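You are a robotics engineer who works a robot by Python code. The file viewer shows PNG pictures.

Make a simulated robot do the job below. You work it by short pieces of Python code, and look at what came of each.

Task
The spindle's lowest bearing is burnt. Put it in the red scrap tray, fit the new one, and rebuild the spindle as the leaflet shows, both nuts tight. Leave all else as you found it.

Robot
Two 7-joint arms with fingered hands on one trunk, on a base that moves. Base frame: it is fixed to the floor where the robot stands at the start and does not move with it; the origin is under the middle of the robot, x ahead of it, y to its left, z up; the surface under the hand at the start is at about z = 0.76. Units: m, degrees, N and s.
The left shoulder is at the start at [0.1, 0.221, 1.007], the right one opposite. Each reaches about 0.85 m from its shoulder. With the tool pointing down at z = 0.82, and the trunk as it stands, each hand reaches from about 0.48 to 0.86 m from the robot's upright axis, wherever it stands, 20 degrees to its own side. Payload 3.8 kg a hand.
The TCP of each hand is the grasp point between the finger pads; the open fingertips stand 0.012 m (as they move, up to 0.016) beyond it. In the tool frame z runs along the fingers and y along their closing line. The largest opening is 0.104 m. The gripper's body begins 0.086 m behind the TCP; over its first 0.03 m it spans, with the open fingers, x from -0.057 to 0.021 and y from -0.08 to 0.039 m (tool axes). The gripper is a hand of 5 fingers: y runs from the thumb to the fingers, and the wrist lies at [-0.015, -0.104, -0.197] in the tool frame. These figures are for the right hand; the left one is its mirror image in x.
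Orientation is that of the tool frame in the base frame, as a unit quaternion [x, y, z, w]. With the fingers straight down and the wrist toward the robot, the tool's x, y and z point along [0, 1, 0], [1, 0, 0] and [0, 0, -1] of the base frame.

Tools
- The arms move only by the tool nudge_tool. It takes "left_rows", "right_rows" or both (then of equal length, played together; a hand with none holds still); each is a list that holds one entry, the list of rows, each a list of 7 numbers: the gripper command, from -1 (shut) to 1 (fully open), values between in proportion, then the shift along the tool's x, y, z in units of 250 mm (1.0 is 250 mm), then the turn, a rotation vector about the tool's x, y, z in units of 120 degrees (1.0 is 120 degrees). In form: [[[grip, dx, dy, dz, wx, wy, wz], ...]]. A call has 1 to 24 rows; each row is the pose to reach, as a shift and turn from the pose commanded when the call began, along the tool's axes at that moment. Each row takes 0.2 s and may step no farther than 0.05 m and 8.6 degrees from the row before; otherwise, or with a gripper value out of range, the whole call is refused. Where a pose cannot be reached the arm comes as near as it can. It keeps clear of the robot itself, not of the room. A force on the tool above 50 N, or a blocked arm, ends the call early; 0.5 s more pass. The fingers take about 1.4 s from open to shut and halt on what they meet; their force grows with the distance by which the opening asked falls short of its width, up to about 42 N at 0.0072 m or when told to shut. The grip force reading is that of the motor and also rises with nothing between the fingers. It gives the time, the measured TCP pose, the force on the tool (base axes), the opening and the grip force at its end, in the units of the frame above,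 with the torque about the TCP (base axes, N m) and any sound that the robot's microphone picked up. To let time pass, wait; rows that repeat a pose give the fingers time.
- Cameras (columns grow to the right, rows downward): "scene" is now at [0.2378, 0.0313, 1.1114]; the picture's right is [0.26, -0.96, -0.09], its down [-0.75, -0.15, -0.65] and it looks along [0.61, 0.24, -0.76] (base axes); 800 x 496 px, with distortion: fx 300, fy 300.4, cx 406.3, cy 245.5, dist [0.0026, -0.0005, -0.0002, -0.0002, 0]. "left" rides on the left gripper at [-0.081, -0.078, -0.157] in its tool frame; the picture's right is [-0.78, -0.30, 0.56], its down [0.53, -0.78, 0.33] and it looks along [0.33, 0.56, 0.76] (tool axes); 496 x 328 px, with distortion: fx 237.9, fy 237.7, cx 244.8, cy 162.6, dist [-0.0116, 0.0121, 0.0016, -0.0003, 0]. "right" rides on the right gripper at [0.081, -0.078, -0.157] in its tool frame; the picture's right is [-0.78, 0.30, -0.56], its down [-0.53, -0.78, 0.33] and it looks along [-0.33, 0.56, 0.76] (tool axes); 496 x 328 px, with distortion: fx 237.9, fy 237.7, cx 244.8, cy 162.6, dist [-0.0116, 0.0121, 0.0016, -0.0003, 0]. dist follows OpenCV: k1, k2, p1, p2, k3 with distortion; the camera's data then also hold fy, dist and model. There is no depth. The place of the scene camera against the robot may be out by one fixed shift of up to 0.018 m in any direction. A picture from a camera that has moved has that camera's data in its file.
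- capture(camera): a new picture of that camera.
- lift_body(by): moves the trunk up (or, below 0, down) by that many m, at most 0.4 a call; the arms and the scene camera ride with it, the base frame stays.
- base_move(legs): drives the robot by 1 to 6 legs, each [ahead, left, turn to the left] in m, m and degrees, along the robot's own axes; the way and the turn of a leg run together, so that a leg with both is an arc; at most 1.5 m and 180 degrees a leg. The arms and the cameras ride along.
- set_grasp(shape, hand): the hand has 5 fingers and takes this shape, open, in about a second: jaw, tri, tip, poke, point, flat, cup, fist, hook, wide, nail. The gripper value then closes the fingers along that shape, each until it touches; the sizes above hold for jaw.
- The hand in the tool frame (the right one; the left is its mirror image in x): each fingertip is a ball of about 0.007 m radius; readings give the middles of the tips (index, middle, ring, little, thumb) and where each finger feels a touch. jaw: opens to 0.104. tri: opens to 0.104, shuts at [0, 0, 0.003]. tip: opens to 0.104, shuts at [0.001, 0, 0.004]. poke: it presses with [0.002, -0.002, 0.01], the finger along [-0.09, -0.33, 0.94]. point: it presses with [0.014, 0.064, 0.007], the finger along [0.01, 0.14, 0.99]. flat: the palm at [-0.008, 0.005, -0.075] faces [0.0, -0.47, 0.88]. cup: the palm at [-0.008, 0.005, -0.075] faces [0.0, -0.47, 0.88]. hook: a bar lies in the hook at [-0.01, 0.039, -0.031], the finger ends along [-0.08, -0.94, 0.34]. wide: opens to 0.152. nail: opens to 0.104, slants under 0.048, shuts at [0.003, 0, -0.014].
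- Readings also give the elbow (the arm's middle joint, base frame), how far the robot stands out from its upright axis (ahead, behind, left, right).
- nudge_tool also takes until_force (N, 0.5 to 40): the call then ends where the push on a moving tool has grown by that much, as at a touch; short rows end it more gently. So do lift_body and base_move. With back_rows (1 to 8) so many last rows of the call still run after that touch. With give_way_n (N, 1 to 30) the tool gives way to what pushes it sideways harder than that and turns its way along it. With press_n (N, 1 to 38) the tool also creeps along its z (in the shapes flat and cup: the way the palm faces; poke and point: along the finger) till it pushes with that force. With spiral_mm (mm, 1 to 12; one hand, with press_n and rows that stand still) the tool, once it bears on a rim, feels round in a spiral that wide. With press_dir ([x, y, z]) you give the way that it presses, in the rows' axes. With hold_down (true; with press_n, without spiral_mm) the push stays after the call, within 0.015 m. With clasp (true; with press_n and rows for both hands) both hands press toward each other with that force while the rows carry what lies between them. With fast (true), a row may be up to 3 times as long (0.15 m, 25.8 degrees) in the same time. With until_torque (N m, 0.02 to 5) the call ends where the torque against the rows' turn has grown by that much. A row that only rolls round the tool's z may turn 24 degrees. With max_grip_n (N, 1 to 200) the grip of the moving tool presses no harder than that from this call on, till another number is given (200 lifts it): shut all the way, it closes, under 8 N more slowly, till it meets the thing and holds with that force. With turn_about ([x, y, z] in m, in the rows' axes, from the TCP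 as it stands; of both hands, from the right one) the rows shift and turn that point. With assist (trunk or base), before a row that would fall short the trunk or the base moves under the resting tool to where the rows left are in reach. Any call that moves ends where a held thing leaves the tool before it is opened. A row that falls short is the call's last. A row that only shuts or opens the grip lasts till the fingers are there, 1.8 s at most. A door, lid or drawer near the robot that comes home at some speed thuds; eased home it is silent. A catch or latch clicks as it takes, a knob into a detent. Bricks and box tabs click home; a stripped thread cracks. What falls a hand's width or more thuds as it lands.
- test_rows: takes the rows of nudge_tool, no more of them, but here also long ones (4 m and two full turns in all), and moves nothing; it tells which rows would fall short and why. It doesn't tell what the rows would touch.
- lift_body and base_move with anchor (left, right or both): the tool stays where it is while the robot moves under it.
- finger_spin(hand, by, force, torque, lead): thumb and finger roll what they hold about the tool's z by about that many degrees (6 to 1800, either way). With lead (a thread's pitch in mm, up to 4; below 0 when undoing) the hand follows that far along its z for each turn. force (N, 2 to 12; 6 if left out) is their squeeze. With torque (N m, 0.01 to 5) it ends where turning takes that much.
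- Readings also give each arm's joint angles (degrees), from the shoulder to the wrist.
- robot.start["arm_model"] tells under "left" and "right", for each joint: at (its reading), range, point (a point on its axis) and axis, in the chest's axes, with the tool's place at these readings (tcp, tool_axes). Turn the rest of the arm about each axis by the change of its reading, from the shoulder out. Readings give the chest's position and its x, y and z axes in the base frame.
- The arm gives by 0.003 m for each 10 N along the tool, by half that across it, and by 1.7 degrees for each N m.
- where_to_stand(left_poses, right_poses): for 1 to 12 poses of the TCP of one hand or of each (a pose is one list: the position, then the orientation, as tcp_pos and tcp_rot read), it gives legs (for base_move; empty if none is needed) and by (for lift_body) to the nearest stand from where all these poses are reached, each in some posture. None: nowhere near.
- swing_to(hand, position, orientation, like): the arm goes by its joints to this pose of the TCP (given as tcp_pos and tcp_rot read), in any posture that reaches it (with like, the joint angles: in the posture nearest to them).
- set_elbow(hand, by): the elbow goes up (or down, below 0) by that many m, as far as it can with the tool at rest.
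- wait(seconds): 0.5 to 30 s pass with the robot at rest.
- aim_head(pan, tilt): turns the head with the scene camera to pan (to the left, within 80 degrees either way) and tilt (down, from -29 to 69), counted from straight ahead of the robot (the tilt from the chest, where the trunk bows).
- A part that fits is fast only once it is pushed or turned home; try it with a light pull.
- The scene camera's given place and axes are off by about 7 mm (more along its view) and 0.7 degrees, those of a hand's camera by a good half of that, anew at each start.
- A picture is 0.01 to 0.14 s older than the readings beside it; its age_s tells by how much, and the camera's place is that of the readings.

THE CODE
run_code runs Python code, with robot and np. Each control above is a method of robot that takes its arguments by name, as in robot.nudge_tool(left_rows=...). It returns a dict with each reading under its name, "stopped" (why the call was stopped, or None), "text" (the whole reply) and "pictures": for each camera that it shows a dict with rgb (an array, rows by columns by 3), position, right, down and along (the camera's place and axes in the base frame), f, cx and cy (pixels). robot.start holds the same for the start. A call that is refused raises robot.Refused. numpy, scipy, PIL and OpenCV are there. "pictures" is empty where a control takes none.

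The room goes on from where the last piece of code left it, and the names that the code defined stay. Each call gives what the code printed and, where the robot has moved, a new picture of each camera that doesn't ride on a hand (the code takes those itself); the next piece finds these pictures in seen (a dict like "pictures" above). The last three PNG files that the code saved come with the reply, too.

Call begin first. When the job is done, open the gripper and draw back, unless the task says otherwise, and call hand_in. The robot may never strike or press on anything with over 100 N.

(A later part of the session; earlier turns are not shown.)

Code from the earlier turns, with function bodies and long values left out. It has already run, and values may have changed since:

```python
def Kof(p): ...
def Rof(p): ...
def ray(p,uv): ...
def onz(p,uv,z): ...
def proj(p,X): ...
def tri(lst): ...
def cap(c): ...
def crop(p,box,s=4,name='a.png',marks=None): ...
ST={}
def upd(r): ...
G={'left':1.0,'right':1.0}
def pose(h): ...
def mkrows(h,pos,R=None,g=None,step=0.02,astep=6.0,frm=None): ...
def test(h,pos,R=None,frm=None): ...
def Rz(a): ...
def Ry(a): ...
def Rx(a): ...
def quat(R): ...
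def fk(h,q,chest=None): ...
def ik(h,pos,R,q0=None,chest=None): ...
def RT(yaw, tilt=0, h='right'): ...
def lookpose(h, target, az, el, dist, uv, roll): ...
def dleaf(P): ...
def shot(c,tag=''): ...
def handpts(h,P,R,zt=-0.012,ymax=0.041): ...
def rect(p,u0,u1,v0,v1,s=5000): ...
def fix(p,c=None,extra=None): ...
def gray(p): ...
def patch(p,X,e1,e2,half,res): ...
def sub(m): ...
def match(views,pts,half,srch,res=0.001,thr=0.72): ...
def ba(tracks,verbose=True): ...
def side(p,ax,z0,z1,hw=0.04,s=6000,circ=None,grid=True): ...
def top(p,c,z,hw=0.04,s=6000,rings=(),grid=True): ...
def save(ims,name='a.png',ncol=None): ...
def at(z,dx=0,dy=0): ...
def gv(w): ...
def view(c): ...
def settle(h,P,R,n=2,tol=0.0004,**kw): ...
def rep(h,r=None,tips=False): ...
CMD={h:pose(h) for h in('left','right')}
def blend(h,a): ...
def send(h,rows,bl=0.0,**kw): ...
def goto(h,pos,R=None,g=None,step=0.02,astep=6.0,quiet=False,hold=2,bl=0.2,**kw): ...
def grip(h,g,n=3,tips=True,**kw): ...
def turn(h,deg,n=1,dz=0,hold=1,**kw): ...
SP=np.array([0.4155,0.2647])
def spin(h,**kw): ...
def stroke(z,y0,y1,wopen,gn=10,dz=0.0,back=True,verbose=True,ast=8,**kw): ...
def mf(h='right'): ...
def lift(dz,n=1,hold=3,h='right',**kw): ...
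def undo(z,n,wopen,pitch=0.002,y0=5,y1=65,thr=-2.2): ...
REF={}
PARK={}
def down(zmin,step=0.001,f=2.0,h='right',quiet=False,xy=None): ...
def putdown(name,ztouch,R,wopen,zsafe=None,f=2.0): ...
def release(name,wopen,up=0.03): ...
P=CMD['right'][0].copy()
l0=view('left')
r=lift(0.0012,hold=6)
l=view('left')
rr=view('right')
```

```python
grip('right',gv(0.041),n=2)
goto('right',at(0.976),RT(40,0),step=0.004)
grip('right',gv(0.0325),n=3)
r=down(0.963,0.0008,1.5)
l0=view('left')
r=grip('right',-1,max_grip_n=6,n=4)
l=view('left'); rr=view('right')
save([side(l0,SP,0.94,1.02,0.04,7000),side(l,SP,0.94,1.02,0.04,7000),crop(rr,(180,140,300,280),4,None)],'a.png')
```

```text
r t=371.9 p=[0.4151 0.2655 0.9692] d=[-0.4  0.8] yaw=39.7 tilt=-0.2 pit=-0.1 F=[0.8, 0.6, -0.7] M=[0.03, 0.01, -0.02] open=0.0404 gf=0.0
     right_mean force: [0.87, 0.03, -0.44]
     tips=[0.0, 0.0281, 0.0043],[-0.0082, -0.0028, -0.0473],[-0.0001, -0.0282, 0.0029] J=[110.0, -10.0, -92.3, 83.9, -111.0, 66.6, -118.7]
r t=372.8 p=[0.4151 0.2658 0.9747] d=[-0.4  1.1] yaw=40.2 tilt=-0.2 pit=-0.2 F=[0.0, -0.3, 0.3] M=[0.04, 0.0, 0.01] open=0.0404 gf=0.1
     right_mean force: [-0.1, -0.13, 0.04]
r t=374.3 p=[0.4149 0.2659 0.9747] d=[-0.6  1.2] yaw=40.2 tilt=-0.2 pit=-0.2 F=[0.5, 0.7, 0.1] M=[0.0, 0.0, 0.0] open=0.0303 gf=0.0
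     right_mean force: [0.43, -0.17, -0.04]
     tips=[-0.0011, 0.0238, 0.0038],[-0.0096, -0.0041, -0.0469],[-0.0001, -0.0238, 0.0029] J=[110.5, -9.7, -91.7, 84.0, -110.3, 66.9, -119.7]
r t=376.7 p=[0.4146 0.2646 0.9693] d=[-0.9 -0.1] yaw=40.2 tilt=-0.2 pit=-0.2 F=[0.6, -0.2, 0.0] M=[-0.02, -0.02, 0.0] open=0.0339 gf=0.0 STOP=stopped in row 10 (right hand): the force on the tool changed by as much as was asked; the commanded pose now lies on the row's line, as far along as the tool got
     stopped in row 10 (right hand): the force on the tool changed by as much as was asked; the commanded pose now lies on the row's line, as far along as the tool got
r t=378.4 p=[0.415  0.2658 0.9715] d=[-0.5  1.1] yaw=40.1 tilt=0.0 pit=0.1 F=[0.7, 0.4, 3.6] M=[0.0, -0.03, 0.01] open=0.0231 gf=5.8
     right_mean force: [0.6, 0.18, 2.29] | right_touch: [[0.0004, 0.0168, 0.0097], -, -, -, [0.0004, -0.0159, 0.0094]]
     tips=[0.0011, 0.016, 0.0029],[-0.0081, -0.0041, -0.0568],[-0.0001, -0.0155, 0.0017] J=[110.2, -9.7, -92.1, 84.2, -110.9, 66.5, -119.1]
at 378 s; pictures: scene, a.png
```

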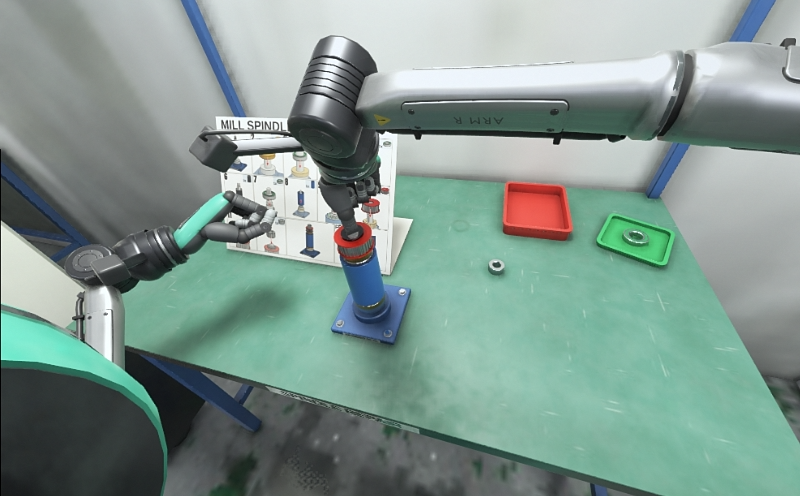

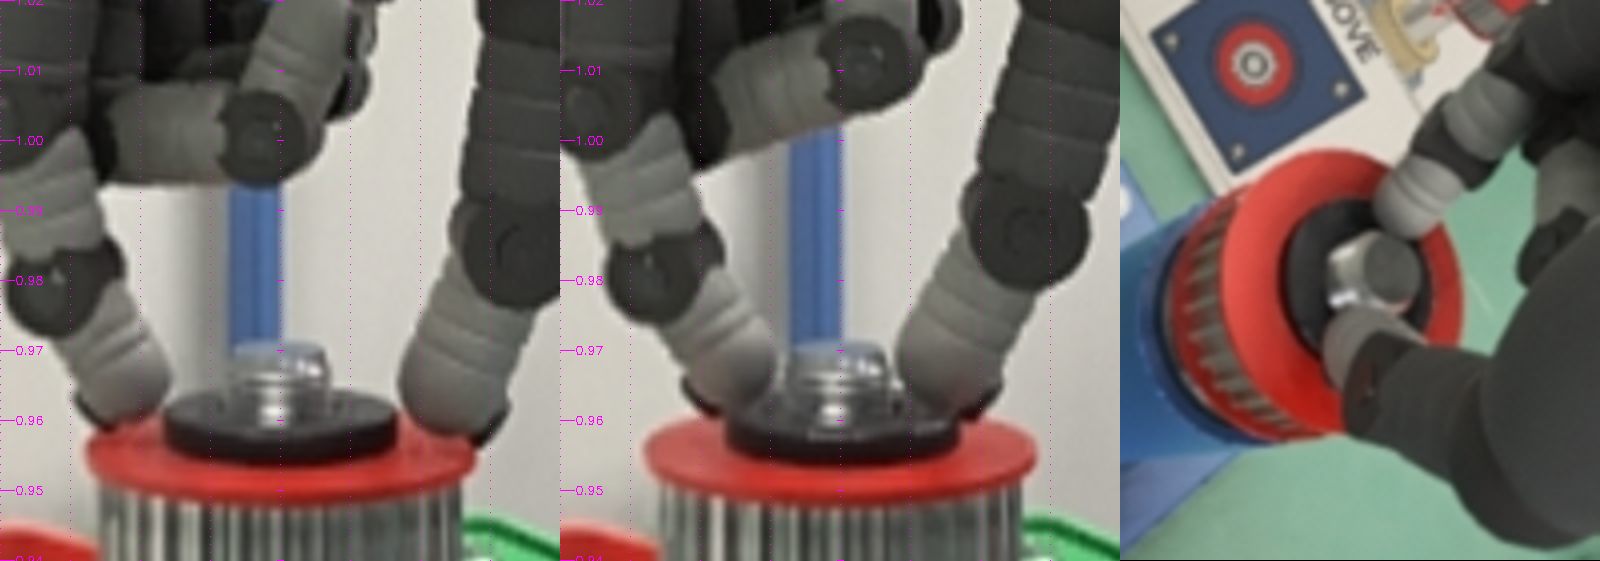

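```python
grip('right',gv(0.045),n=2,tips=False)
goto('right',at(0.995),RT(40,0),step=0.006)
upd(robot.set_grasp(shape='nail',hand='right'))
grip('right',gv(0.043),n=3)
goto('right',at(0.972),RT(40,0),step=0.004,until_force=3)
l=view('left'); rr=view('right')
save([side(l,SP,0.94,1.02,0.04,7000),crop(rr,(180,140,320,280),4,None)],'a.png')
```

```text
r t=379.5 p=[0.4131 0.2655 0.9685] d=[-2.4  0.8] yaw=40.2 tilt=-0.0 pit=-0.1 F=[-0.3, -0.1, -0.7] M=[0.0, 0.02, 0.03] open=0.0458 gf=0.2
     right_mean force: [0.5, 0.03, 1.34]
r t=381.3 p=[0.4158 0.2644 0.996 ] d=[ 0.3 -0.3] yaw=40.1 tilt=0.5 pit=0.2 F=[0.2, -0.2, 0.5] M=[-0.01, -0.03, 0.03] open=0.0459 gf=0.0
     right_mean force: [-0.06, 0.08, 0.11]
r t=384.4 p=[0.4158 0.2645 0.996 ] d=[ 0.3 -0.2] yaw=40.1 tilt=0.5 pit=0.2 F=[-0.1, -1.3, -1.2] M=[-0.01, -0.01, -0.03] open=0.0432 gf=0.0
     right_mean force: [0.2, -0.03, -0.22]
     tips=[0.0003, 0.0288, -0.0144],[-0.0087, -0.0035, -0.0483],[0.0023, -0.0291, -0.0153] J=[111.9, -9.5, -89.7, 83.3, -108.4, 67.9, -121.0]
r t=386.2 p=[0.4151 0.2642 0.9724] d=[-0.4 -0.5] yaw=40.1 tilt=0.5 pit=0.2 F=[-0.3, -0.4, 0.2] M=[-0.02, 0.01, 0.0] open=0.0431 gf=0.1
     right_mean force: [-0.04, 0.06, -0.32]
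at 386 s; pictures: scene, a.png
```

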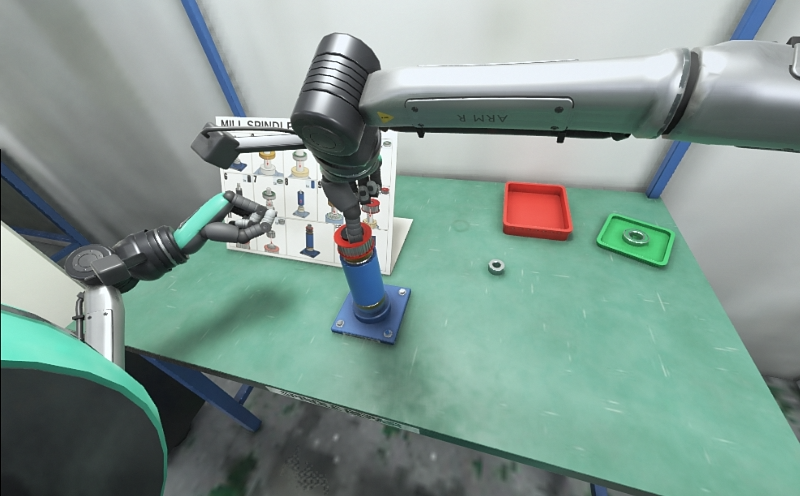

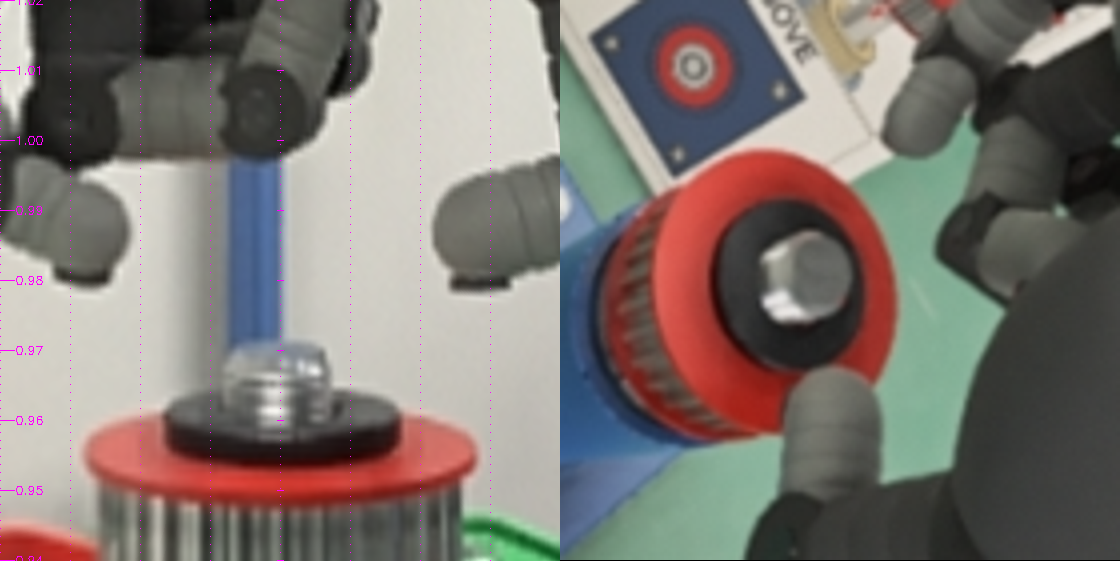

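```python
goto('right',at(0.955),RT(40,0),step=0.004,g=gv(0.039),until_force=3)
l0=view('left')
r=send('right',[[G['right'],0,0,0,0,0,0]]*10,press_n=3); rep('right',r,True)
l1=view('left')
save([side(l0,SP,0.94,1.0,0.04,7000),side(l1,SP,0.94,1.0,0.04,7000)],'a.png')
```

```text
r t=387.8 p=[0.4163 0.2654 0.9541] d=[0.8 0.7] yaw=40.1 tilt=0.5 pit=0.2 F=[0.3, 0.2, 0.4] M=[-0.03, -0.04, 0.0] open=0.0405 gf=0.1
     right_mean force: [0.2, -0.1, -0.25]
r t=390.2 p=[0.4167 0.2651 0.9495] d=[1.2 0.4] yaw=40.2 tilt=-0.0 pit=0.3 F=[0.0, -0.8, 4.6] M=[0.06, -0.05, 0.0] open=0.0399 gf=0.0
     right_mean force: [0.33, -0.11, 2.26] | right_touch: [[0.0052, 0.0229, -0.0076], -, -, -, -]
     tips=[0.0021, 0.0264, -0.0145],[-0.0096, -0.0037, -0.0473],[0.0021, -0.0281, -0.015] J=[108.7, -9.9, -94.3, 84.3, -112.7, 64.7, -117.9]
at 390 s; pictures: scene, a.png
```

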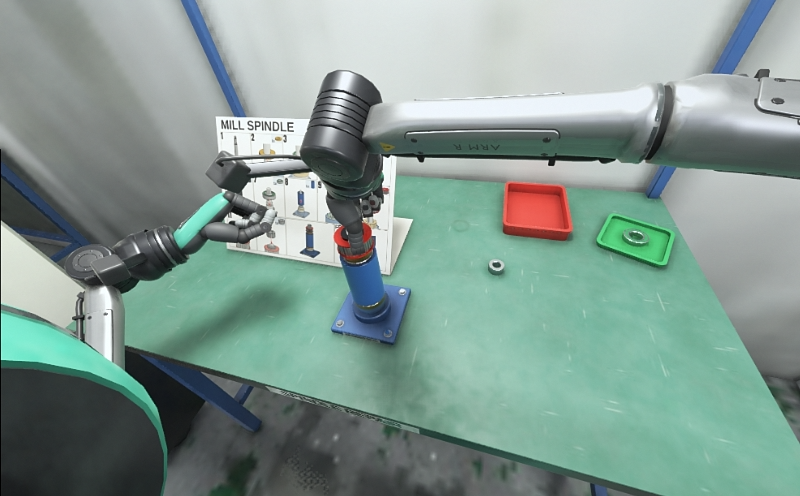

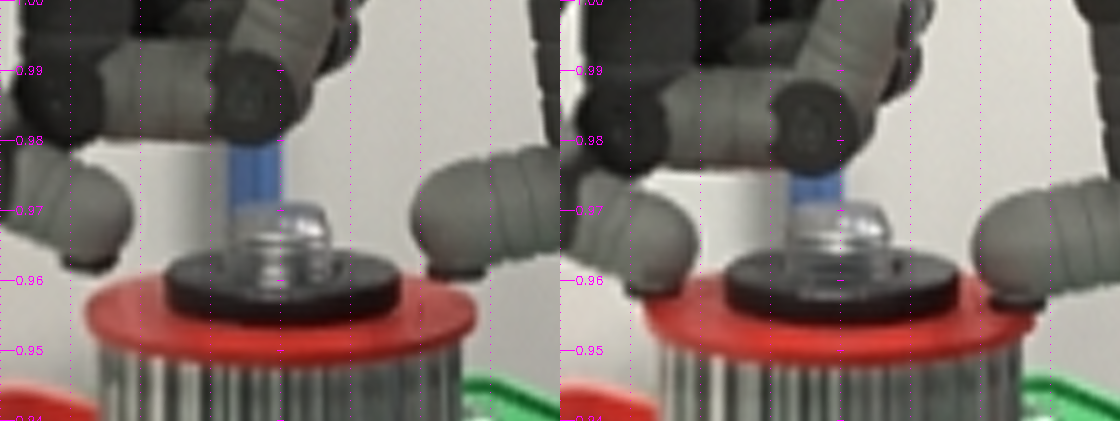

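```python
r=send('right',[[-1,0,0,0,0,0,0]]*6,press_n=3,max_grip_n=5); rep('right',r,True)
l0=view('left')
r=lift(0.006,n=3); rep('right',r,True)
l1=view('left'); rr=view('right')
save([side(l0,SP,0.94,1.0,0.04,7000),side(l1,SP,0.94,1.0,0.04,7000),crop(rr,(190,140,310,260),4,None)],'a.png')
```

```text
r t=392.4 p=[0.4156 0.2645 0.9509] d=[ 0.1 -0.2] yaw=40.2 tilt=0.0 pit=0.0 F=[-0.2, -1.1, 3.6] M=[0.02, 0.02, 0.03] open=0.0286 gf=4.8
     right_mean force: [0.19, -0.85, 3.0] | right_touch: [[0.0009, 0.0164, -0.0094], -, -, -, [0.0026, -0.0169, -0.0092]]
     tips=[0.0025, 0.0213, -0.0139],[-0.0083, -0.0024, -0.0572],[0.0014, -0.0229, -0.0141] J=[108.7, -9.8, -94.2, 84.4, -112.4, 64.9, -118.1]
r t=393.7 p=[0.4162 0.2648 0.956 ] d=[0.7 0.1] yaw=40.2 tilt=-0.0 pit=-0.1 F=[-0.5, 0.9, -0.9] M=[0.02, 0.0, 0.0] open=0.0282 gf=5.4
     right_mean force: [-0.1, -0.19, -0.21] | right_touch: [[0.0003, 0.0169, -0.0073], -, -, -, [0.0027, -0.0172, -0.0076]]
     tips=[0.0025, 0.0208, -0.0129],[-0.0083, -0.0024, -0.0572],[0.0014, -0.0229, -0.0141] J=[106.4, -9.7, -91.3, 84.3, -114.5, 67.7, -119.5]
at 394 s; pictures: scene, a.png
```

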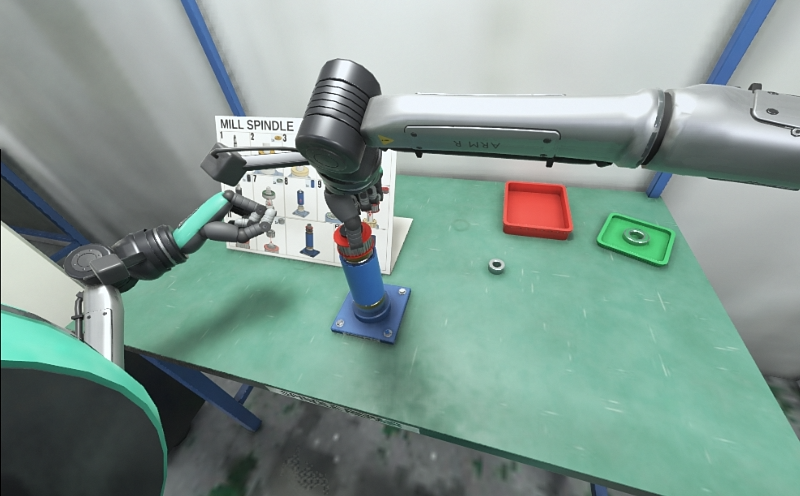

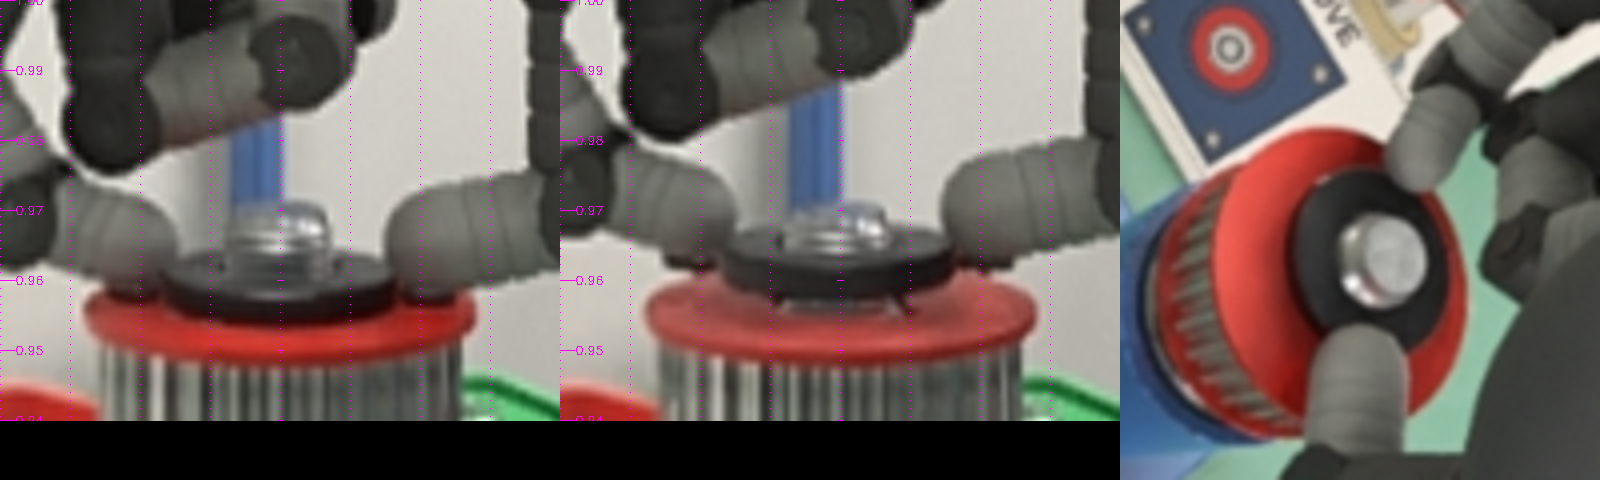

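```python
REF['washer_on']=dict(cmd=CMD['right'],img=rr)
r=lift(0.02,n=8); rep('right',r,True)
r=upd(robot.wait(seconds=1.5)); rep('right',r,True)
l1=view('left'); rr=view('right'); REF['washer']=rr
save([side(l1,SP,0.94,1.01,0.04,7000),crop(rr,(190,140,310,260),4,None)],'a.png')
```

```text
r t=396.0 p=[0.4144 0.2656 0.9758] d=[-1.1  0.9] yaw=40.2 tilt=-0.0 pit=-0.1 F=[-0.7, 0.4, 0.1] M=[0.0, 0.01, 0.04] open=0.0282 gf=4.7
     right_mean force: [0.38, 0.25, -0.15] | right_touch: [[0.0006, 0.0168, -0.0078], -, -, -, [0.0027, -0.0168, -0.0078]]
     tips=[0.0025, 0.0208, -0.0129],[-0.0083, -0.0024, -0.0572],[0.0014, -0.0229, -0.0141] J=[108.1, -9.7, -89.4, 83.9, -112.6, 69.1, -120.7]
r t=397.5 p=[0.4144 0.2656 0.9757] d=[-1.1  0.9] yaw=40.2 tilt=-0.0 pit=-0.1 F=[0.8, 0.1, 0.2] M=[0.01, -0.04, 0.0] open=0.0282 gf=4.8
     right_mean force: [-0.06, 0.09, -0.31] | right_touch: [[0.0005, 0.0182, -0.0077], -, -, -, [0.0032, -0.0169, -0.008]]
     tips=[0.0025, 0.0208, -0.0129],[-0.0083, -0.0024, -0.0572],[0.0014, -0.0229, -0.0141] J=[108.1, -9.7, -89.4, 83.9, -112.7, 69.1, -120.7]
at 398 s; pictures: scene, a.png
```

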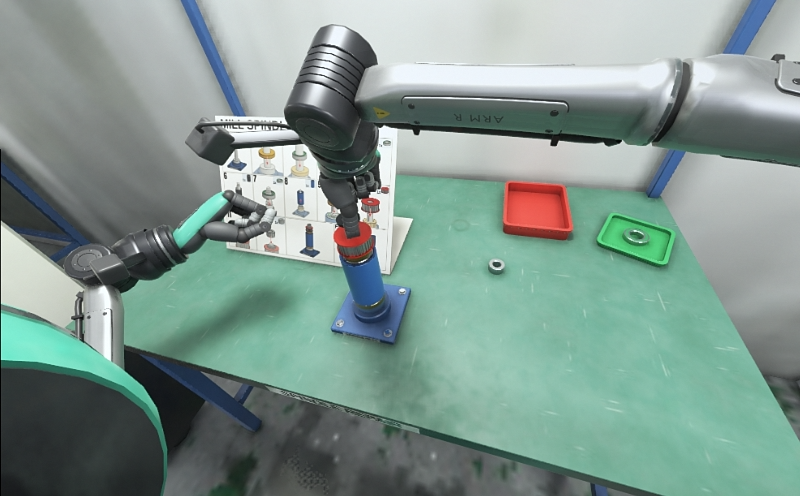

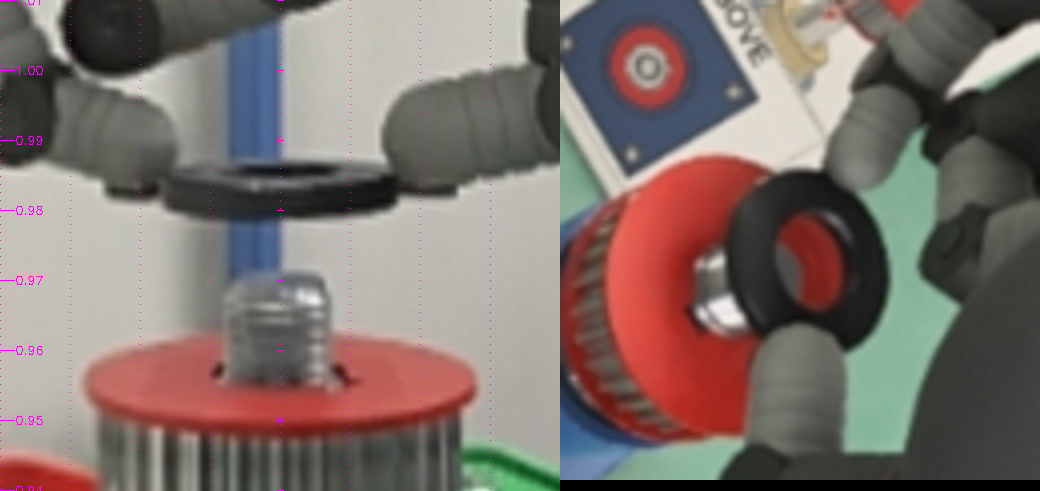

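```python
lift(0.025,n=4,hold=0)
r=putdown('washer',0.756,RT(10,0),0.043,f=2.5)
save([crop(PARK['washer']['held'],(190,140,310,260),4,None)],'a.png')
```

```text
r t=408.9 p=[ 0.6001 -0.0099  0.7543] d=[ 184.6 -274.6] yaw=10.0 tilt=0.1 pit=0.1 F=[-0.2, 0.2, 0.6] M=[-0.06, 0.03, -0.01] open=0.0278 gf=3.6 STOP=stopped in row 9 (right hand): the force on the tool changed by as much as was asked; the commanded pose now lies on the row's line, as far along as the tool got
     right_touch: [[0.0007, 0.016, -0.0079], -, -, -, [0.0023, -0.0185, -0.0081]] | stopped in row 9 (right hand): the force on the tool changed by as much as was asked; the commanded pose now lies on the row's line, as far along as the tool got
r t=409.5 p=[ 0.6001 -0.0099  0.7543] d=[ 184.6 -274.6] yaw=10.0 tilt=0.1 pit=0.1 F=[-0.9, -0.4, 0.2] M=[0.02, -0.01, 0.01] open=0.0278 gf=3.7
     right_mean force: [-0.02, -0.61, 1.41] | right_touch: [[0.0005, 0.0163, -0.0082], -, -, -, [0.0025, -0.0175, -0.0084]]
     tips=[0.002, 0.02, -0.0136],[-0.0083, -0.0022, -0.0536],[0.0013, -0.0229, -0.0147] J=[87.8, 22.1, -103.3, 82.1, -135.5, 52.8, -109.4]
at 410 s; pictures: scene, a.png
```

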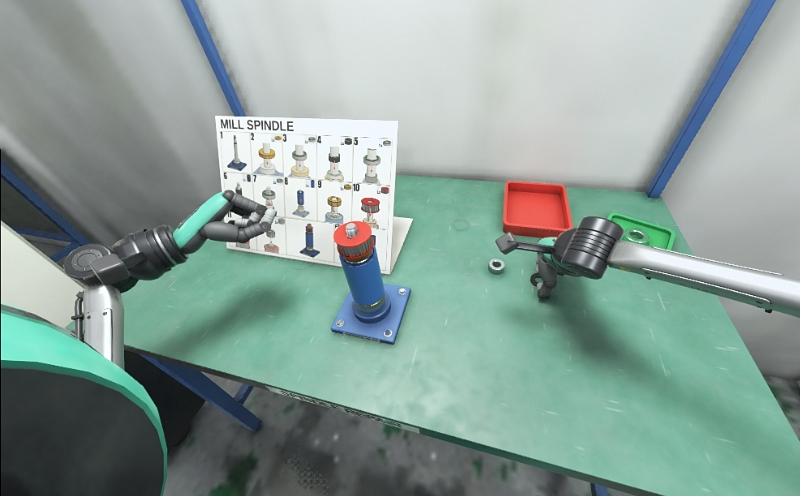

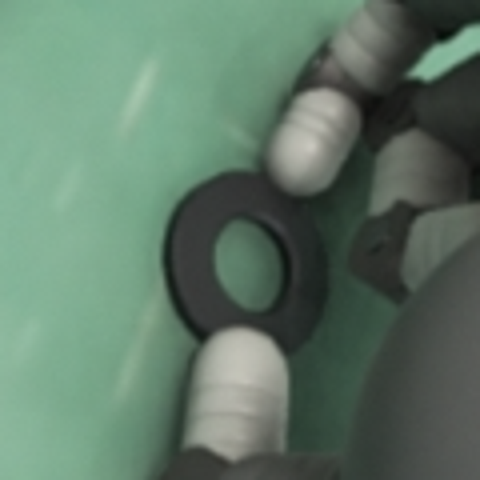

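```python
release('washer',0.042)
def raise_to(z,step=0.03):
    P=CMD['right'][0].copy(); P[2]=z; return goto('right',P,step=step,quiet=True,hold=0,bl=0)
def shape(s,w):
    upd(robot.set_grasp(shape=s,hand='right')); G['right']=1.0; send('right',[[gv(w),0,0,0,0,0,0]])
raise_to(1.02)
shape('tri',0.072)
goto('right',at(1.02),RT(40,0),step=0.03)
goto('right',at(0.985),RT(40,0),step=0.01)
l=view('left'); rr=view('right'); REF['pulley_before']=rr
save([side(l,SP,0.92,1.0,0.05,6000),top(rr,SP,0.957,0.035,8000,rings=(0.0275,)),crop(PARK['washer']['above'],(180,140,300,280),4,None)],'a.png')
```

```text
r t=411.2 p=[ 0.6005 -0.0098  0.7544] d=[ 185.  -274.5] yaw=10.0 tilt=0.1 pit=-0.1 F=[0.4, 0.2, 0.2] M=[0.0, 0.0, 0.0] open=0.0418 gf=0.1
     right_mean force: [0.07, -0.11, 0.21]
r t=412.8 p=[ 0.6005 -0.011   0.7861] d=[ 185.  -275.7] yaw=10.0 tilt=0.1 pit=-0.1 F=[0.3, 0.0, 0.3] M=[0.0, 0.0, 0.01] open=0.0418 gf=0.1
     right_mean force: [0.22, 0.16, 0.05]
r t=420.8 p=[0.4155 0.2636 1.0217] d=[ 0.  -1.1] yaw=39.9 tilt=-0.1 pit=-0.2 F=[-0.3, -0.5, -1.1] M=[0.01, 0.0, -0.01] open=0.0735 gf=0.1
     right_mean force: [0.03, 0.41, -0.34]
r t=422.0 p=[0.4156 0.2647 0.9859] d=[0.1 0. ] yaw=39.9 tilt=0.1 pit=-0.2 F=[-0.3, 0.1, 0.1] M=[0.0, 0.01, -0.01] open=0.0735 gf=0.1
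     right_mean force: [0.3, 0.26, 0.15]
at 422 s; pictures: scene, a.png
```

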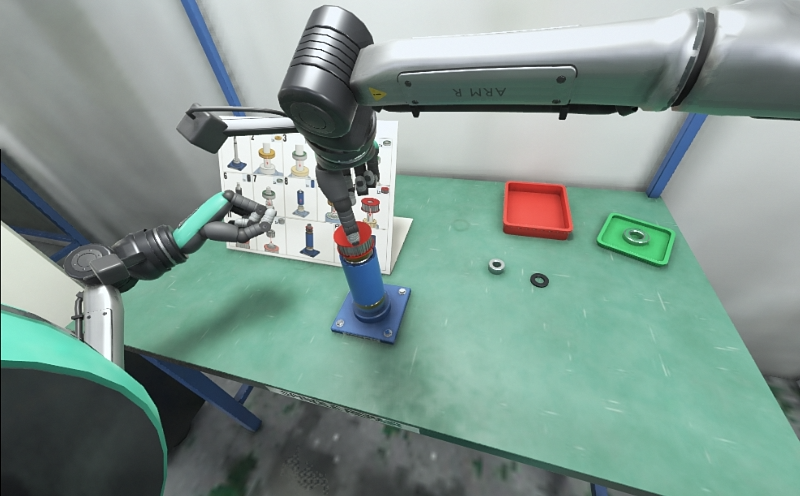

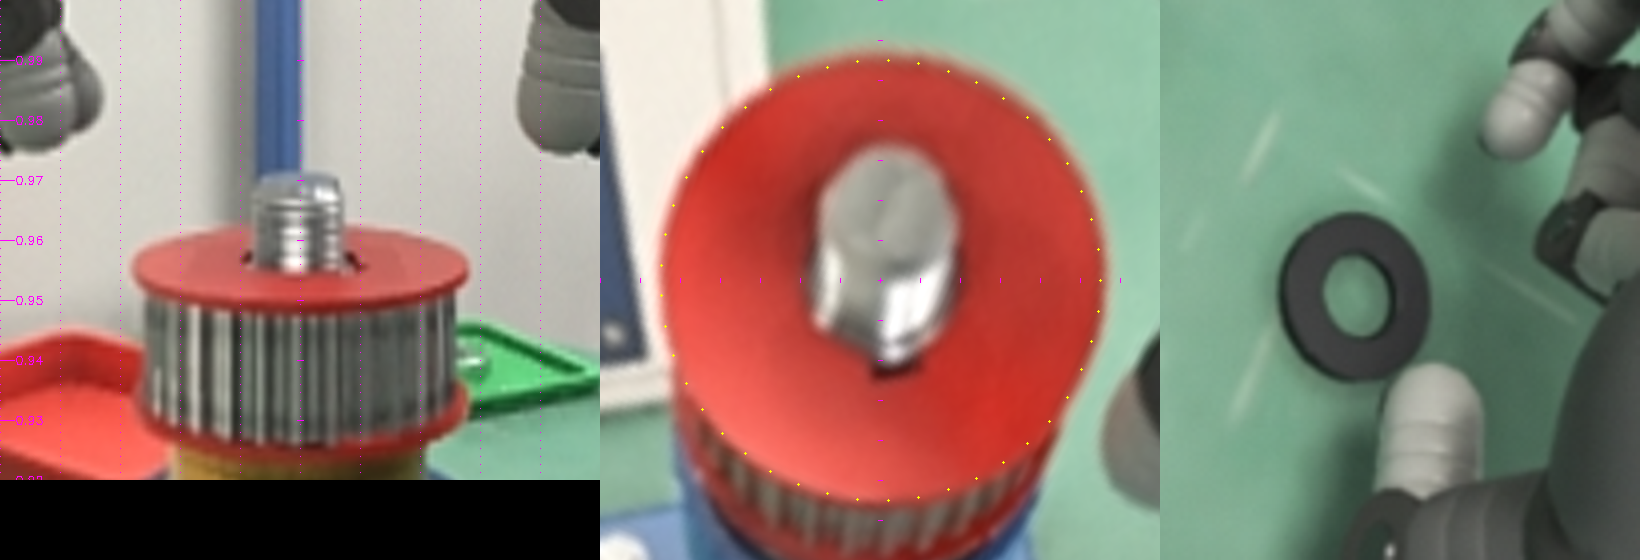

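```python
goto('right',at(0.949),RT(40,0),step=0.006,until_force=4)
grip('right',-1,max_grip_n=14,n=4)
REF['pulley_on']=dict(cmd=CMD['right'],img=view('right'))
for k in range(3):
    r=lift(0.008,n=4,until_force=8); rep('right',r)
    if r['stopped']: break
l=view('left'); rr=view('right')
save([side(l,SP,0.91,1.01,0.05,6000),crop(rr,(170,130,320,280),4,None)],'a.png')
```

```text
r t=424.0 p=[0.4158 0.2658 0.9505] d=[0.3 1.1] yaw=39.9 tilt=0.1 pit=-0.2 F=[-0.3, -1.0, -0.1] M=[-0.02, 0.0, 0.0] open=0.0735 gf=0.0
     right_mean force: [0.18, -0.05, -0.22]
r t=426.1 p=[0.4161 0.2658 0.9503] d=[0.6 1.1] yaw=39.9 tilt=0.1 pit=-0.2 F=[0.2, -0.1, -0.3] M=[0.03, 0.01, -0.01] open=0.0472 gf=14.1
     right_mean force: [0.01, 0.07, 0.01] | right_touch: [[0.0077, 0.0264, 0.0036], [-0.0066, 0.026, 0.0038], -, -, [-0.0005, -0.0291, 0.0027]]
     tips=[0.009, 0.03, 0.0042],[-0.0085, 0.0301, 0.0041],[0.0006, -0.0336, 0.0028] J=[107.7, -9.9, -92.9, 84.3, -113.6, 66.3, -118.3]
r t=427.7 p=[0.4156 0.2653 0.9556] d=[0.1 0.6] yaw=39.9 tilt=0.1 pit=-0.2 F=[2.3, 0.5, -1.5] M=[-0.04, -0.03, 0.06] open=0.0467 gf=14.3
     right_mean force: [1.85, 0.69, -1.94] | right_touch: [[0.0073, 0.0249, 0.0039], [-0.0068, 0.0258, 0.0045], -, -, [-0.0002, -0.0274, 0.0029]]
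r t=429.3 p=[0.4153 0.2657 0.9643] d=[-0.2  1. ] yaw=39.9 tilt=-0.1 pit=-0.2 F=[2.2, 0.6, -1.9] M=[-0.01, 0.01, 0.01] open=0.0465 gf=13.7
     right_mean force: [1.65, 0.6, -2.11] | right_touch: [[0.0087, 0.026, 0.0039], [-0.0071, 0.0254, 0.0045], -, -, [0.0015, -0.0273, 0.0028]]
r t=430.9 p=[0.416  0.2657 0.9734] d=[0.5 1. ] yaw=39.9 tilt=0.1 pit=-0.2 F=[0.2, 0.3, -1.6] M=[0.03, -0.01, 0.04] open=0.0465 gf=14.0
     right_mean force: [0.28, -0.22, -0.54] | right_touch: [[0.0078, 0.026, 0.0045], [-0.007, 0.026, 0.0038], -, -, [0.0003, -0.0275, 0.0032]]
at 431 s; pictures: scene, a.png
```

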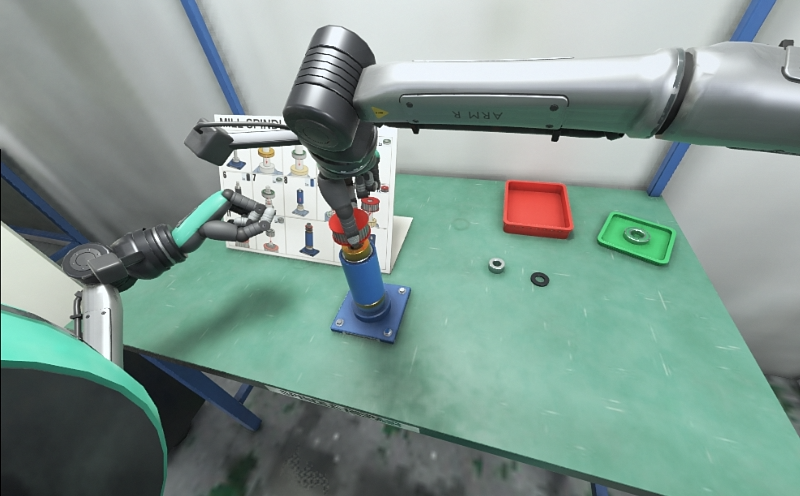

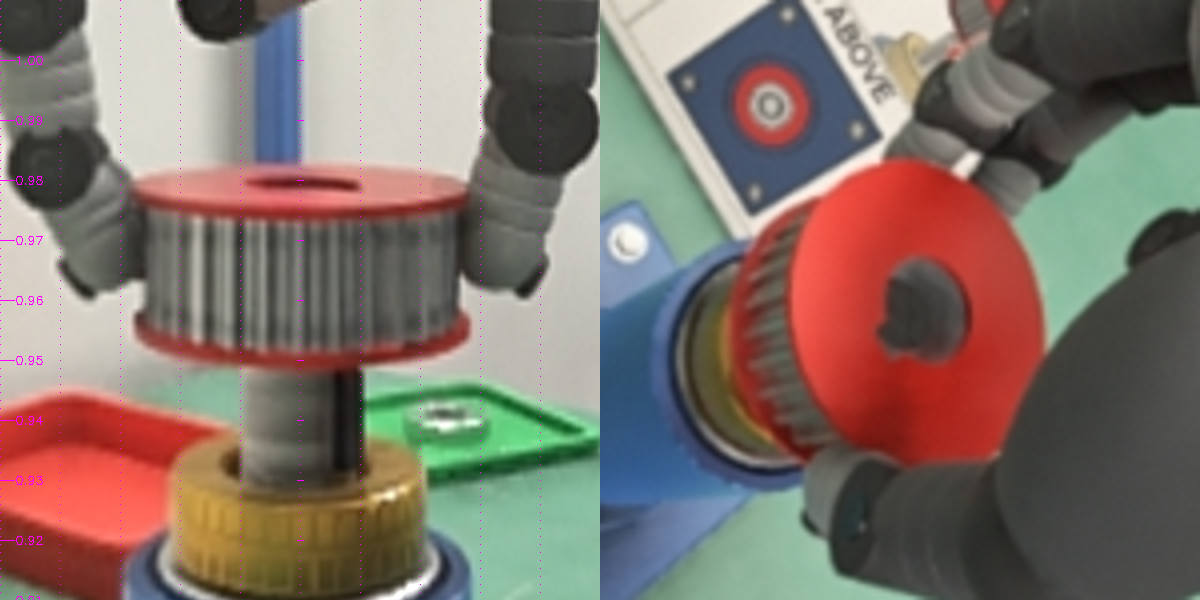

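```python
REF['pulley_mid']=dict(cmd=CMD['right'],img=rr,left=l)
r=lift(0.022,n=8,until_force=6); rep('right',r)
l=view('left'); REF['pulley']=view('right'); REF['pulley_left']=l
if not r['stopped']:
    raise_to(1.025,0.01)
    r=putdown('pulley',0.778,RT(10,0),0.07,f=2.5)
save([side(l,SP,0.91,1.01,0.05,6000),crop(PARK['pulley']['held'],(170,130,320,280),4,None)],'a.png')
```

```text
r t=433.3 p=[0.4146 0.2657 0.9951] d=[-0.9  1. ] yaw=39.9 tilt=0.1 pit=-0.2 F=[0.9, 0.5, -2.2] M=[0.01, -0.02, 0.03] open=0.0468 gf=14.1
     right_mean force: [0.19, -0.28, -1.46] | right_touch: [[0.0076, 0.0271, 0.0044], [-0.0056, 0.026, 0.0041], -, -, [-0.0004, -0.0288, 0.0038]]
r t=443.0 p=[0.5047 0.1143 0.7781] d=[  89.2 -150.4] yaw=9.8 tilt=0.1 pit=-0.1 F=[-0.9, -1.7, -0.8] M=[0.0, -0.02, -0.03] open=0.0464 gf=14.3 STOP=stopped in row 11 (right hand): the force on the tool changed by as much as was asked; the commanded pose now lies on the row's line, as far along as the tool got
     right_touch: [[0.0088, 0.0259, 0.0041], [-0.0077, 0.0256, 0.0044], -, -, [0.0021, -0.0282, 0.0024]] | stopped in row 11 (right hand): the force on the tool changed by as much as was asked; the commanded pose now lies on the row's line, as far along as the tool got
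r t=443.7 p=[0.5049 0.1145 0.778 ] d=[  89.4 -150.2] yaw=9.8 tilt=0.1 pit=-0.1 F=[-0.1, 0.0, -1.3] M=[0.01, -0.04, 0.0] open=0.0464 gf=14.5
     right_mean force: [0.19, 0.2, -1.23] | right_touch: [[0.009, 0.0262, 0.0041], [-0.0073, 0.0248, 0.0033], -, -, [0.0012, -0.0277, 0.0029]]
     tips=[0.0085, 0.031, 0.0036],[-0.0096, 0.0289, 0.0043],[0.0015, -0.0328, 0.0027] J=[95.1, 5.4, -110.0, 88.9, -134.3, 65.0, -88.7]
at 444 s; pictures: scene, a.png
```

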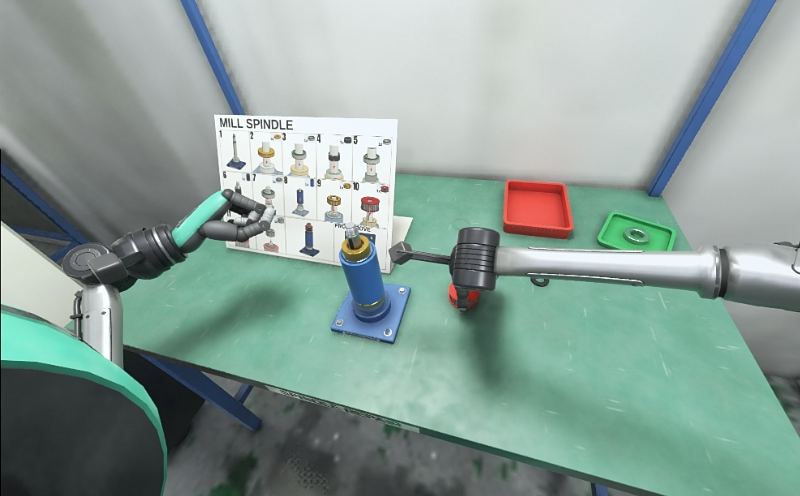

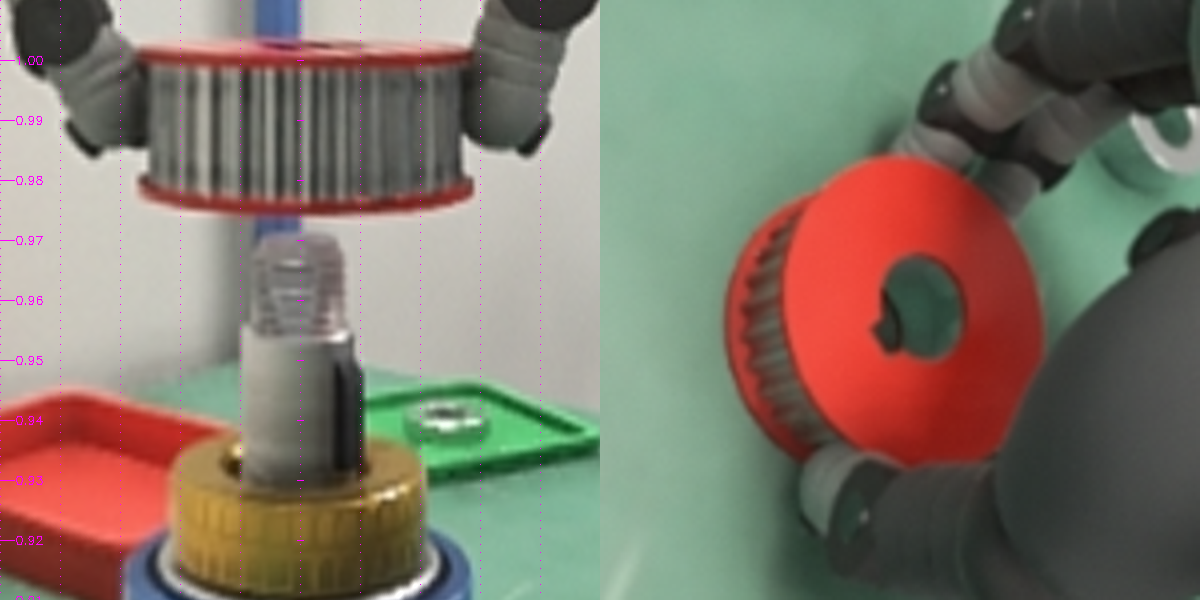

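```python
r=lift(-0.0008); rep('right',r); PARK['pulley']['P']=CMD['right'][0].copy()
release('pulley',0.07,up=0.035)
raise_to(1.02)
goto('right',at(1.02),RT(8,0),step=0.03,g=gv(0.058))
goto('right',at(0.965),RT(8,0),step=0.012)
goto('right',at(0.9315),RT(8,0),step=0.005,until_force=4)
grip('right',-1,max_grip_n=14,n=4)
l=view('left'); rr=view('right')
save([side(l,SP,0.90,1.02,0.05,6000),crop(rr,(170,130,320,280),4,None)],'a.png')
```

```text
r t=444.6 p=[0.5044 0.1143 0.7779] d=[  88.9 -150.4] yaw=9.8 tilt=0.1 pit=-0.1 F=[1.4, 1.6, 0.7] M=[-0.03, -0.02, 0.0] open=0.0464 gf=13.6
     right_mean force: [1.13, 0.17, 0.37] | right_touch: [[0.0087, 0.0251, 0.004], [-0.0076, 0.0253, 0.0042], -, -, [0.0006, -0.0282, 0.0034]]
r t=446.4 p=[0.5049 0.1151 0.7768] d=[  89.4 -149.6] yaw=9.8 tilt=0.1 pit=-0.1 F=[-0.1, 0.3, 0.2] M=[0.01, 0.01, 0.04] open=0.069 gf=0.1
     right_mean force: [0.07, -0.16, 0.43]
r t=448.1 p=[0.5051 0.1158 0.8119] d=[  89.6 -148.9] yaw=9.8 tilt=0.1 pit=-0.1 F=[0.7, -0.7, -1.1] M=[0.01, -0.01, -0.03] open=0.069 gf=0.0
     right_mean force: [0.11, -0.02, 0.12]
r t=451.8 p=[0.4142 0.263  1.0204] d=[-1.3 -1.7] yaw=8.2 tilt=0.0 pit=0.0 F=[-0.5, -0.1, 0.1] M=[-0.01, -0.01, -0.01] open=0.057 gf=0.1
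     right_mean force: [0.07, 0.53, 0.05]
r t=453.3 p=[0.4162 0.2638 0.9644] d=[ 0.7 -0.9] yaw=8.2 tilt=0.0 pit=0.0 F=[0.4, -0.2, 0.2] M=[-0.02, 0.01, -0.02] open=0.057 gf=0.1
     right_mean force: [0.02, -0.38, -0.21]
r t=455.3 p=[0.4156 0.2662 0.9297] d=[0.1 1.5] yaw=8.3 tilt=0.0 pit=0.0 F=[-0.4, 0.6, 0.0] M=[-0.01, -0.02, -0.02] open=0.057 gf=0.1
     right_mean force: [0.07, 0.31, -0.18]
r t=457.5 p=[0.4155 0.2663 0.9296] d=[0.  1.6] yaw=8.3 tilt=0.0 pit=0.0 F=[-0.8, -0.4, 0.4] M=[0.01, -0.02, -0.01] open=0.0327 gf=14.2
     right_mean force: [0.04, -0.02, 0.08] | right_touch: [[0.0082, 0.018, 0.0044], [-0.0078, 0.0164, 0.0038], -, -, [0.0003, -0.0218, 0.0025]]
     tips=[0.0089, 0.0209, 0.0049],[-0.0089, 0.0222, 0.0047],[-0.0002, -0.0277, 0.0039] J=[103.3, -20.0, -92.6, 76.4, -122.7, 86.4, -89.9]
at 458 s; pictures: scene, a.png
```

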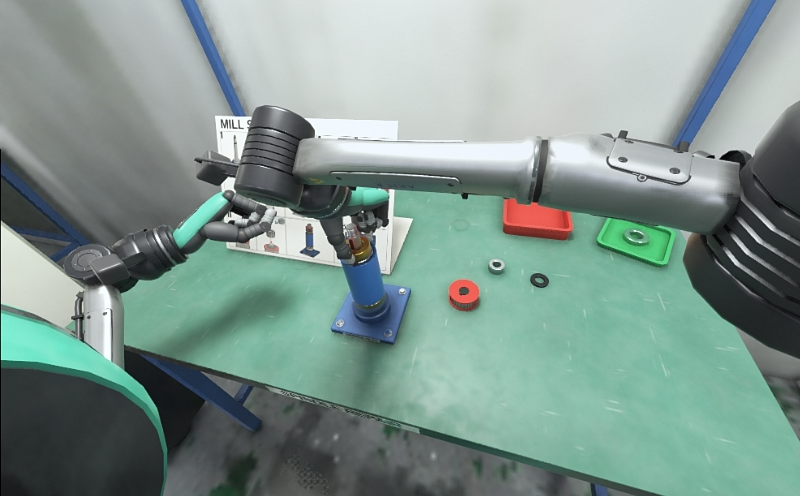

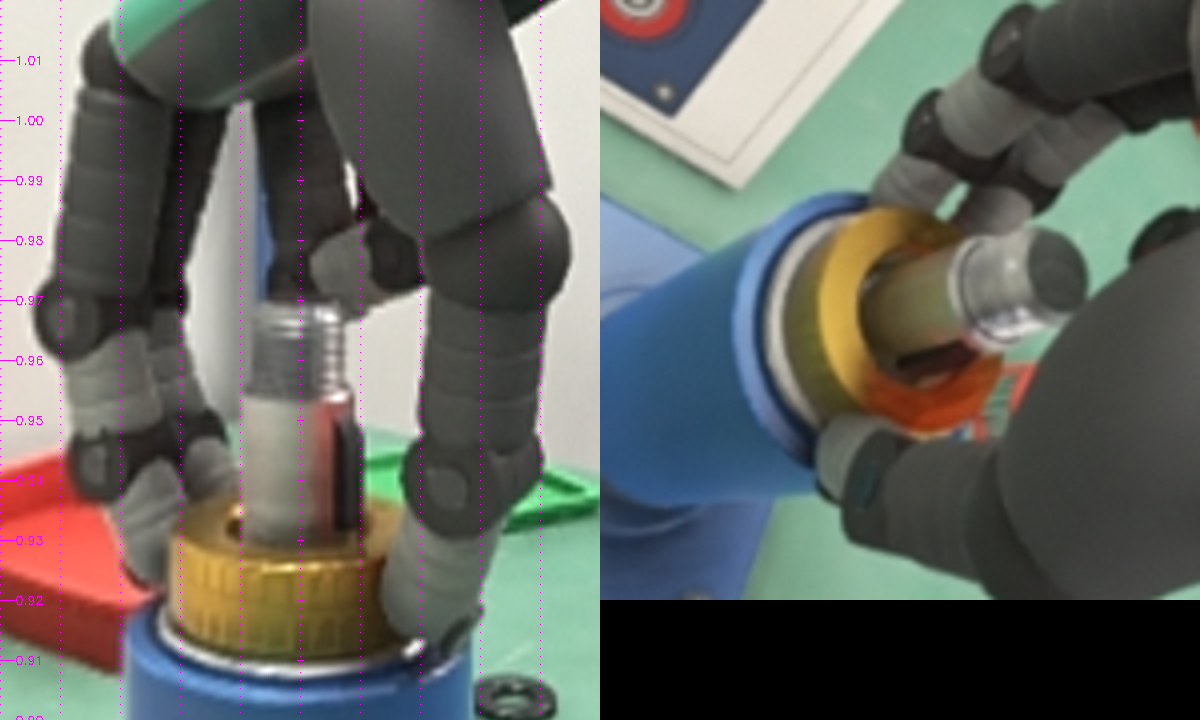

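```python
grip('right',-1,max_grip_n=28)
for k in range(10):
    r=turn('right',-2.5); rep('right',r)
    if r['stopped'] or abs(ST['right_moment'][2])>1.0: break
l=view('left'); rr=view('right')
save([side(l,SP,0.90,1.02,0.05,6000),crop(rr,(170,130,320,280),4,None)],'a.png')
```

```text
r t=458.3 p=[0.4153 0.2666 0.9296] d=[-0.2  1.9] yaw=8.2 tilt=-0.0 pit=0.2 F=[-1.0, -0.5, 1.1] M=[0.0, 0.01, 0.08] open=0.0283 gf=27.8
     right_mean force: [-0.69, 0.42, -0.19] | right_touch: [[0.0065, 0.0187, 0.0044], [-0.0077, 0.0179, 0.0043], -, -, [0.0, -0.0219, 0.003]]
     tips=[0.0089, 0.0209, 0.0049],[-0.0089, 0.0222, 0.0047],[-0.0012, -0.0273, 0.0024] J=[103.3, -20.1, -92.6, 76.3, -122.7, 86.5, -89.7]
r t=459.2 p=[0.4152 0.266  0.9297] d=[-0.3  1.3] yaw=10.3 tilt=-0.0 pit=0.2 F=[0.6, 0.0, 0.7] M=[-0.03, -0.03, 0.01] open=0.0285 gf=25.5
     right_touch: [[0.0077, 0.0182, 0.0048], [-0.0085, 0.0174, 0.0039], -, -, [0.0011, -0.0218, 0.0032]]
r t=459.8 p=[0.4164 0.2647 0.931 ] d=[0.9 0. ] yaw=12.9 tilt=-0.1 pit=0.2 F=[0.4, -2.8, 0.9] M=[0.0, 0.01, -0.11] open=0.0285 gf=27.9
     right_touch: [[0.0072, 0.0186, 0.0035], [-0.0077, 0.0174, 0.0046], -, -, [0.0018, -0.022, 0.0036]]
r t=460.7 p=[0.4167 0.2645 0.931 ] d=[ 1.2 -0.2] yaw=15.0 tilt=0.0 pit=0.3 F=[2.0, -2.8, 1.3] M=[-0.03, -0.01, -0.19] open=0.028 gf=27.9
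     right_touch: [[0.008, 0.0182, 0.0044], [-0.0077, 0.0175, 0.0038], -, -, [0.0024, -0.0216, 0.0032]]
r t=461.4 p=[0.4168 0.2646 0.9288] d=[ 1.3 -0.1] yaw=17.4 tilt=-0.1 pit=0.2 F=[3.6, -3.9, 1.7] M=[0.0, -0.03, -0.27] open=0.0279 gf=28.0
     right_touch: [[0.0073, 0.0186, 0.0035], [-0.0075, 0.0164, 0.0043], -, -, [0.0018, -0.022, 0.0029]]
r t=461.9 p=[0.417  0.2649 0.9288] d=[1.5 0.2] yaw=19.8 tilt=-0.2 pit=0.3 F=[1.3, -3.7, 1.3] M=[-0.01, -0.01, -0.38] open=0.0279 gf=28.3
     right_touch: [[0.0085, 0.0179, 0.0045], [-0.0082, 0.0166, 0.004], -, -, [0.0018, -0.0221, 0.0029]]
r t=462.5 p=[0.4172 0.2643 0.9288] d=[ 1.7 -0.4] yaw=22.0 tilt=-0.3 pit=0.4 F=[2.2, -4.5, 0.5] M=[0.0, -0.06, -0.42] open=0.0273 gf=28.2
     right_touch: [[0.0083, 0.0178, 0.005], [-0.0074, 0.0166, 0.0041], -, -, [0.0016, -0.0214, 0.0031]]
r t=463.2 p=[0.4173 0.2642 0.9289] d=[ 1.8 -0.5] yaw=24.8 tilt=-0.3 pit=0.4 F=[3.4, -3.5, 0.6] M=[0.0, -0.03, -0.37] open=0.0271 gf=28.0
     right_touch: [[0.0075, 0.0181, 0.0044], [-0.0068, 0.0161, 0.0039], -, -, [-0.0001, -0.0226, 0.0036]]
r t=463.6 p=[0.4183 0.2641 0.9306] d=[ 2.8 -0.6] yaw=27.2 tilt=-0.3 pit=0.2 F=[3.0, -3.1, 0.7] M=[0.05, -0.08, -0.37] open=0.0267 gf=28.0
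     right_touch: [[0.0081, 0.0176, 0.0038], [-0.0073, 0.0162, 0.0037], -, -, [-0.0013, -0.023, 0.0032]]
r t=464.3 p=[0.4172 0.2655 0.9308] d=[1.7 0.8] yaw=30.0 tilt=-0.3 pit=0.2 F=[2.7, -1.1, 0.4] M=[0.07, -0.11, -0.26] open=0.0266 gf=27.9
     right_touch: [[0.0078, 0.0177, 0.0038], [-0.0073, 0.0175, 0.0038], -, -, [-0.0015, -0.0208, 0.0023]]
r t=464.8 p=[0.4168 0.266  0.9307] d=[1.3 1.3] yaw=32.6 tilt=-0.3 pit=0.3 F=[2.7, -0.9, 1.0] M=[0.06, -0.09, -0.15] open=0.0266 gf=27.9
     right_touch: [[0.0079, 0.0182, 0.0047], [-0.0073, 0.0171, 0.0039], -, -, [-0.003, -0.0214, 0.0037]]
at 465 s; pictures: scene, a.png
```

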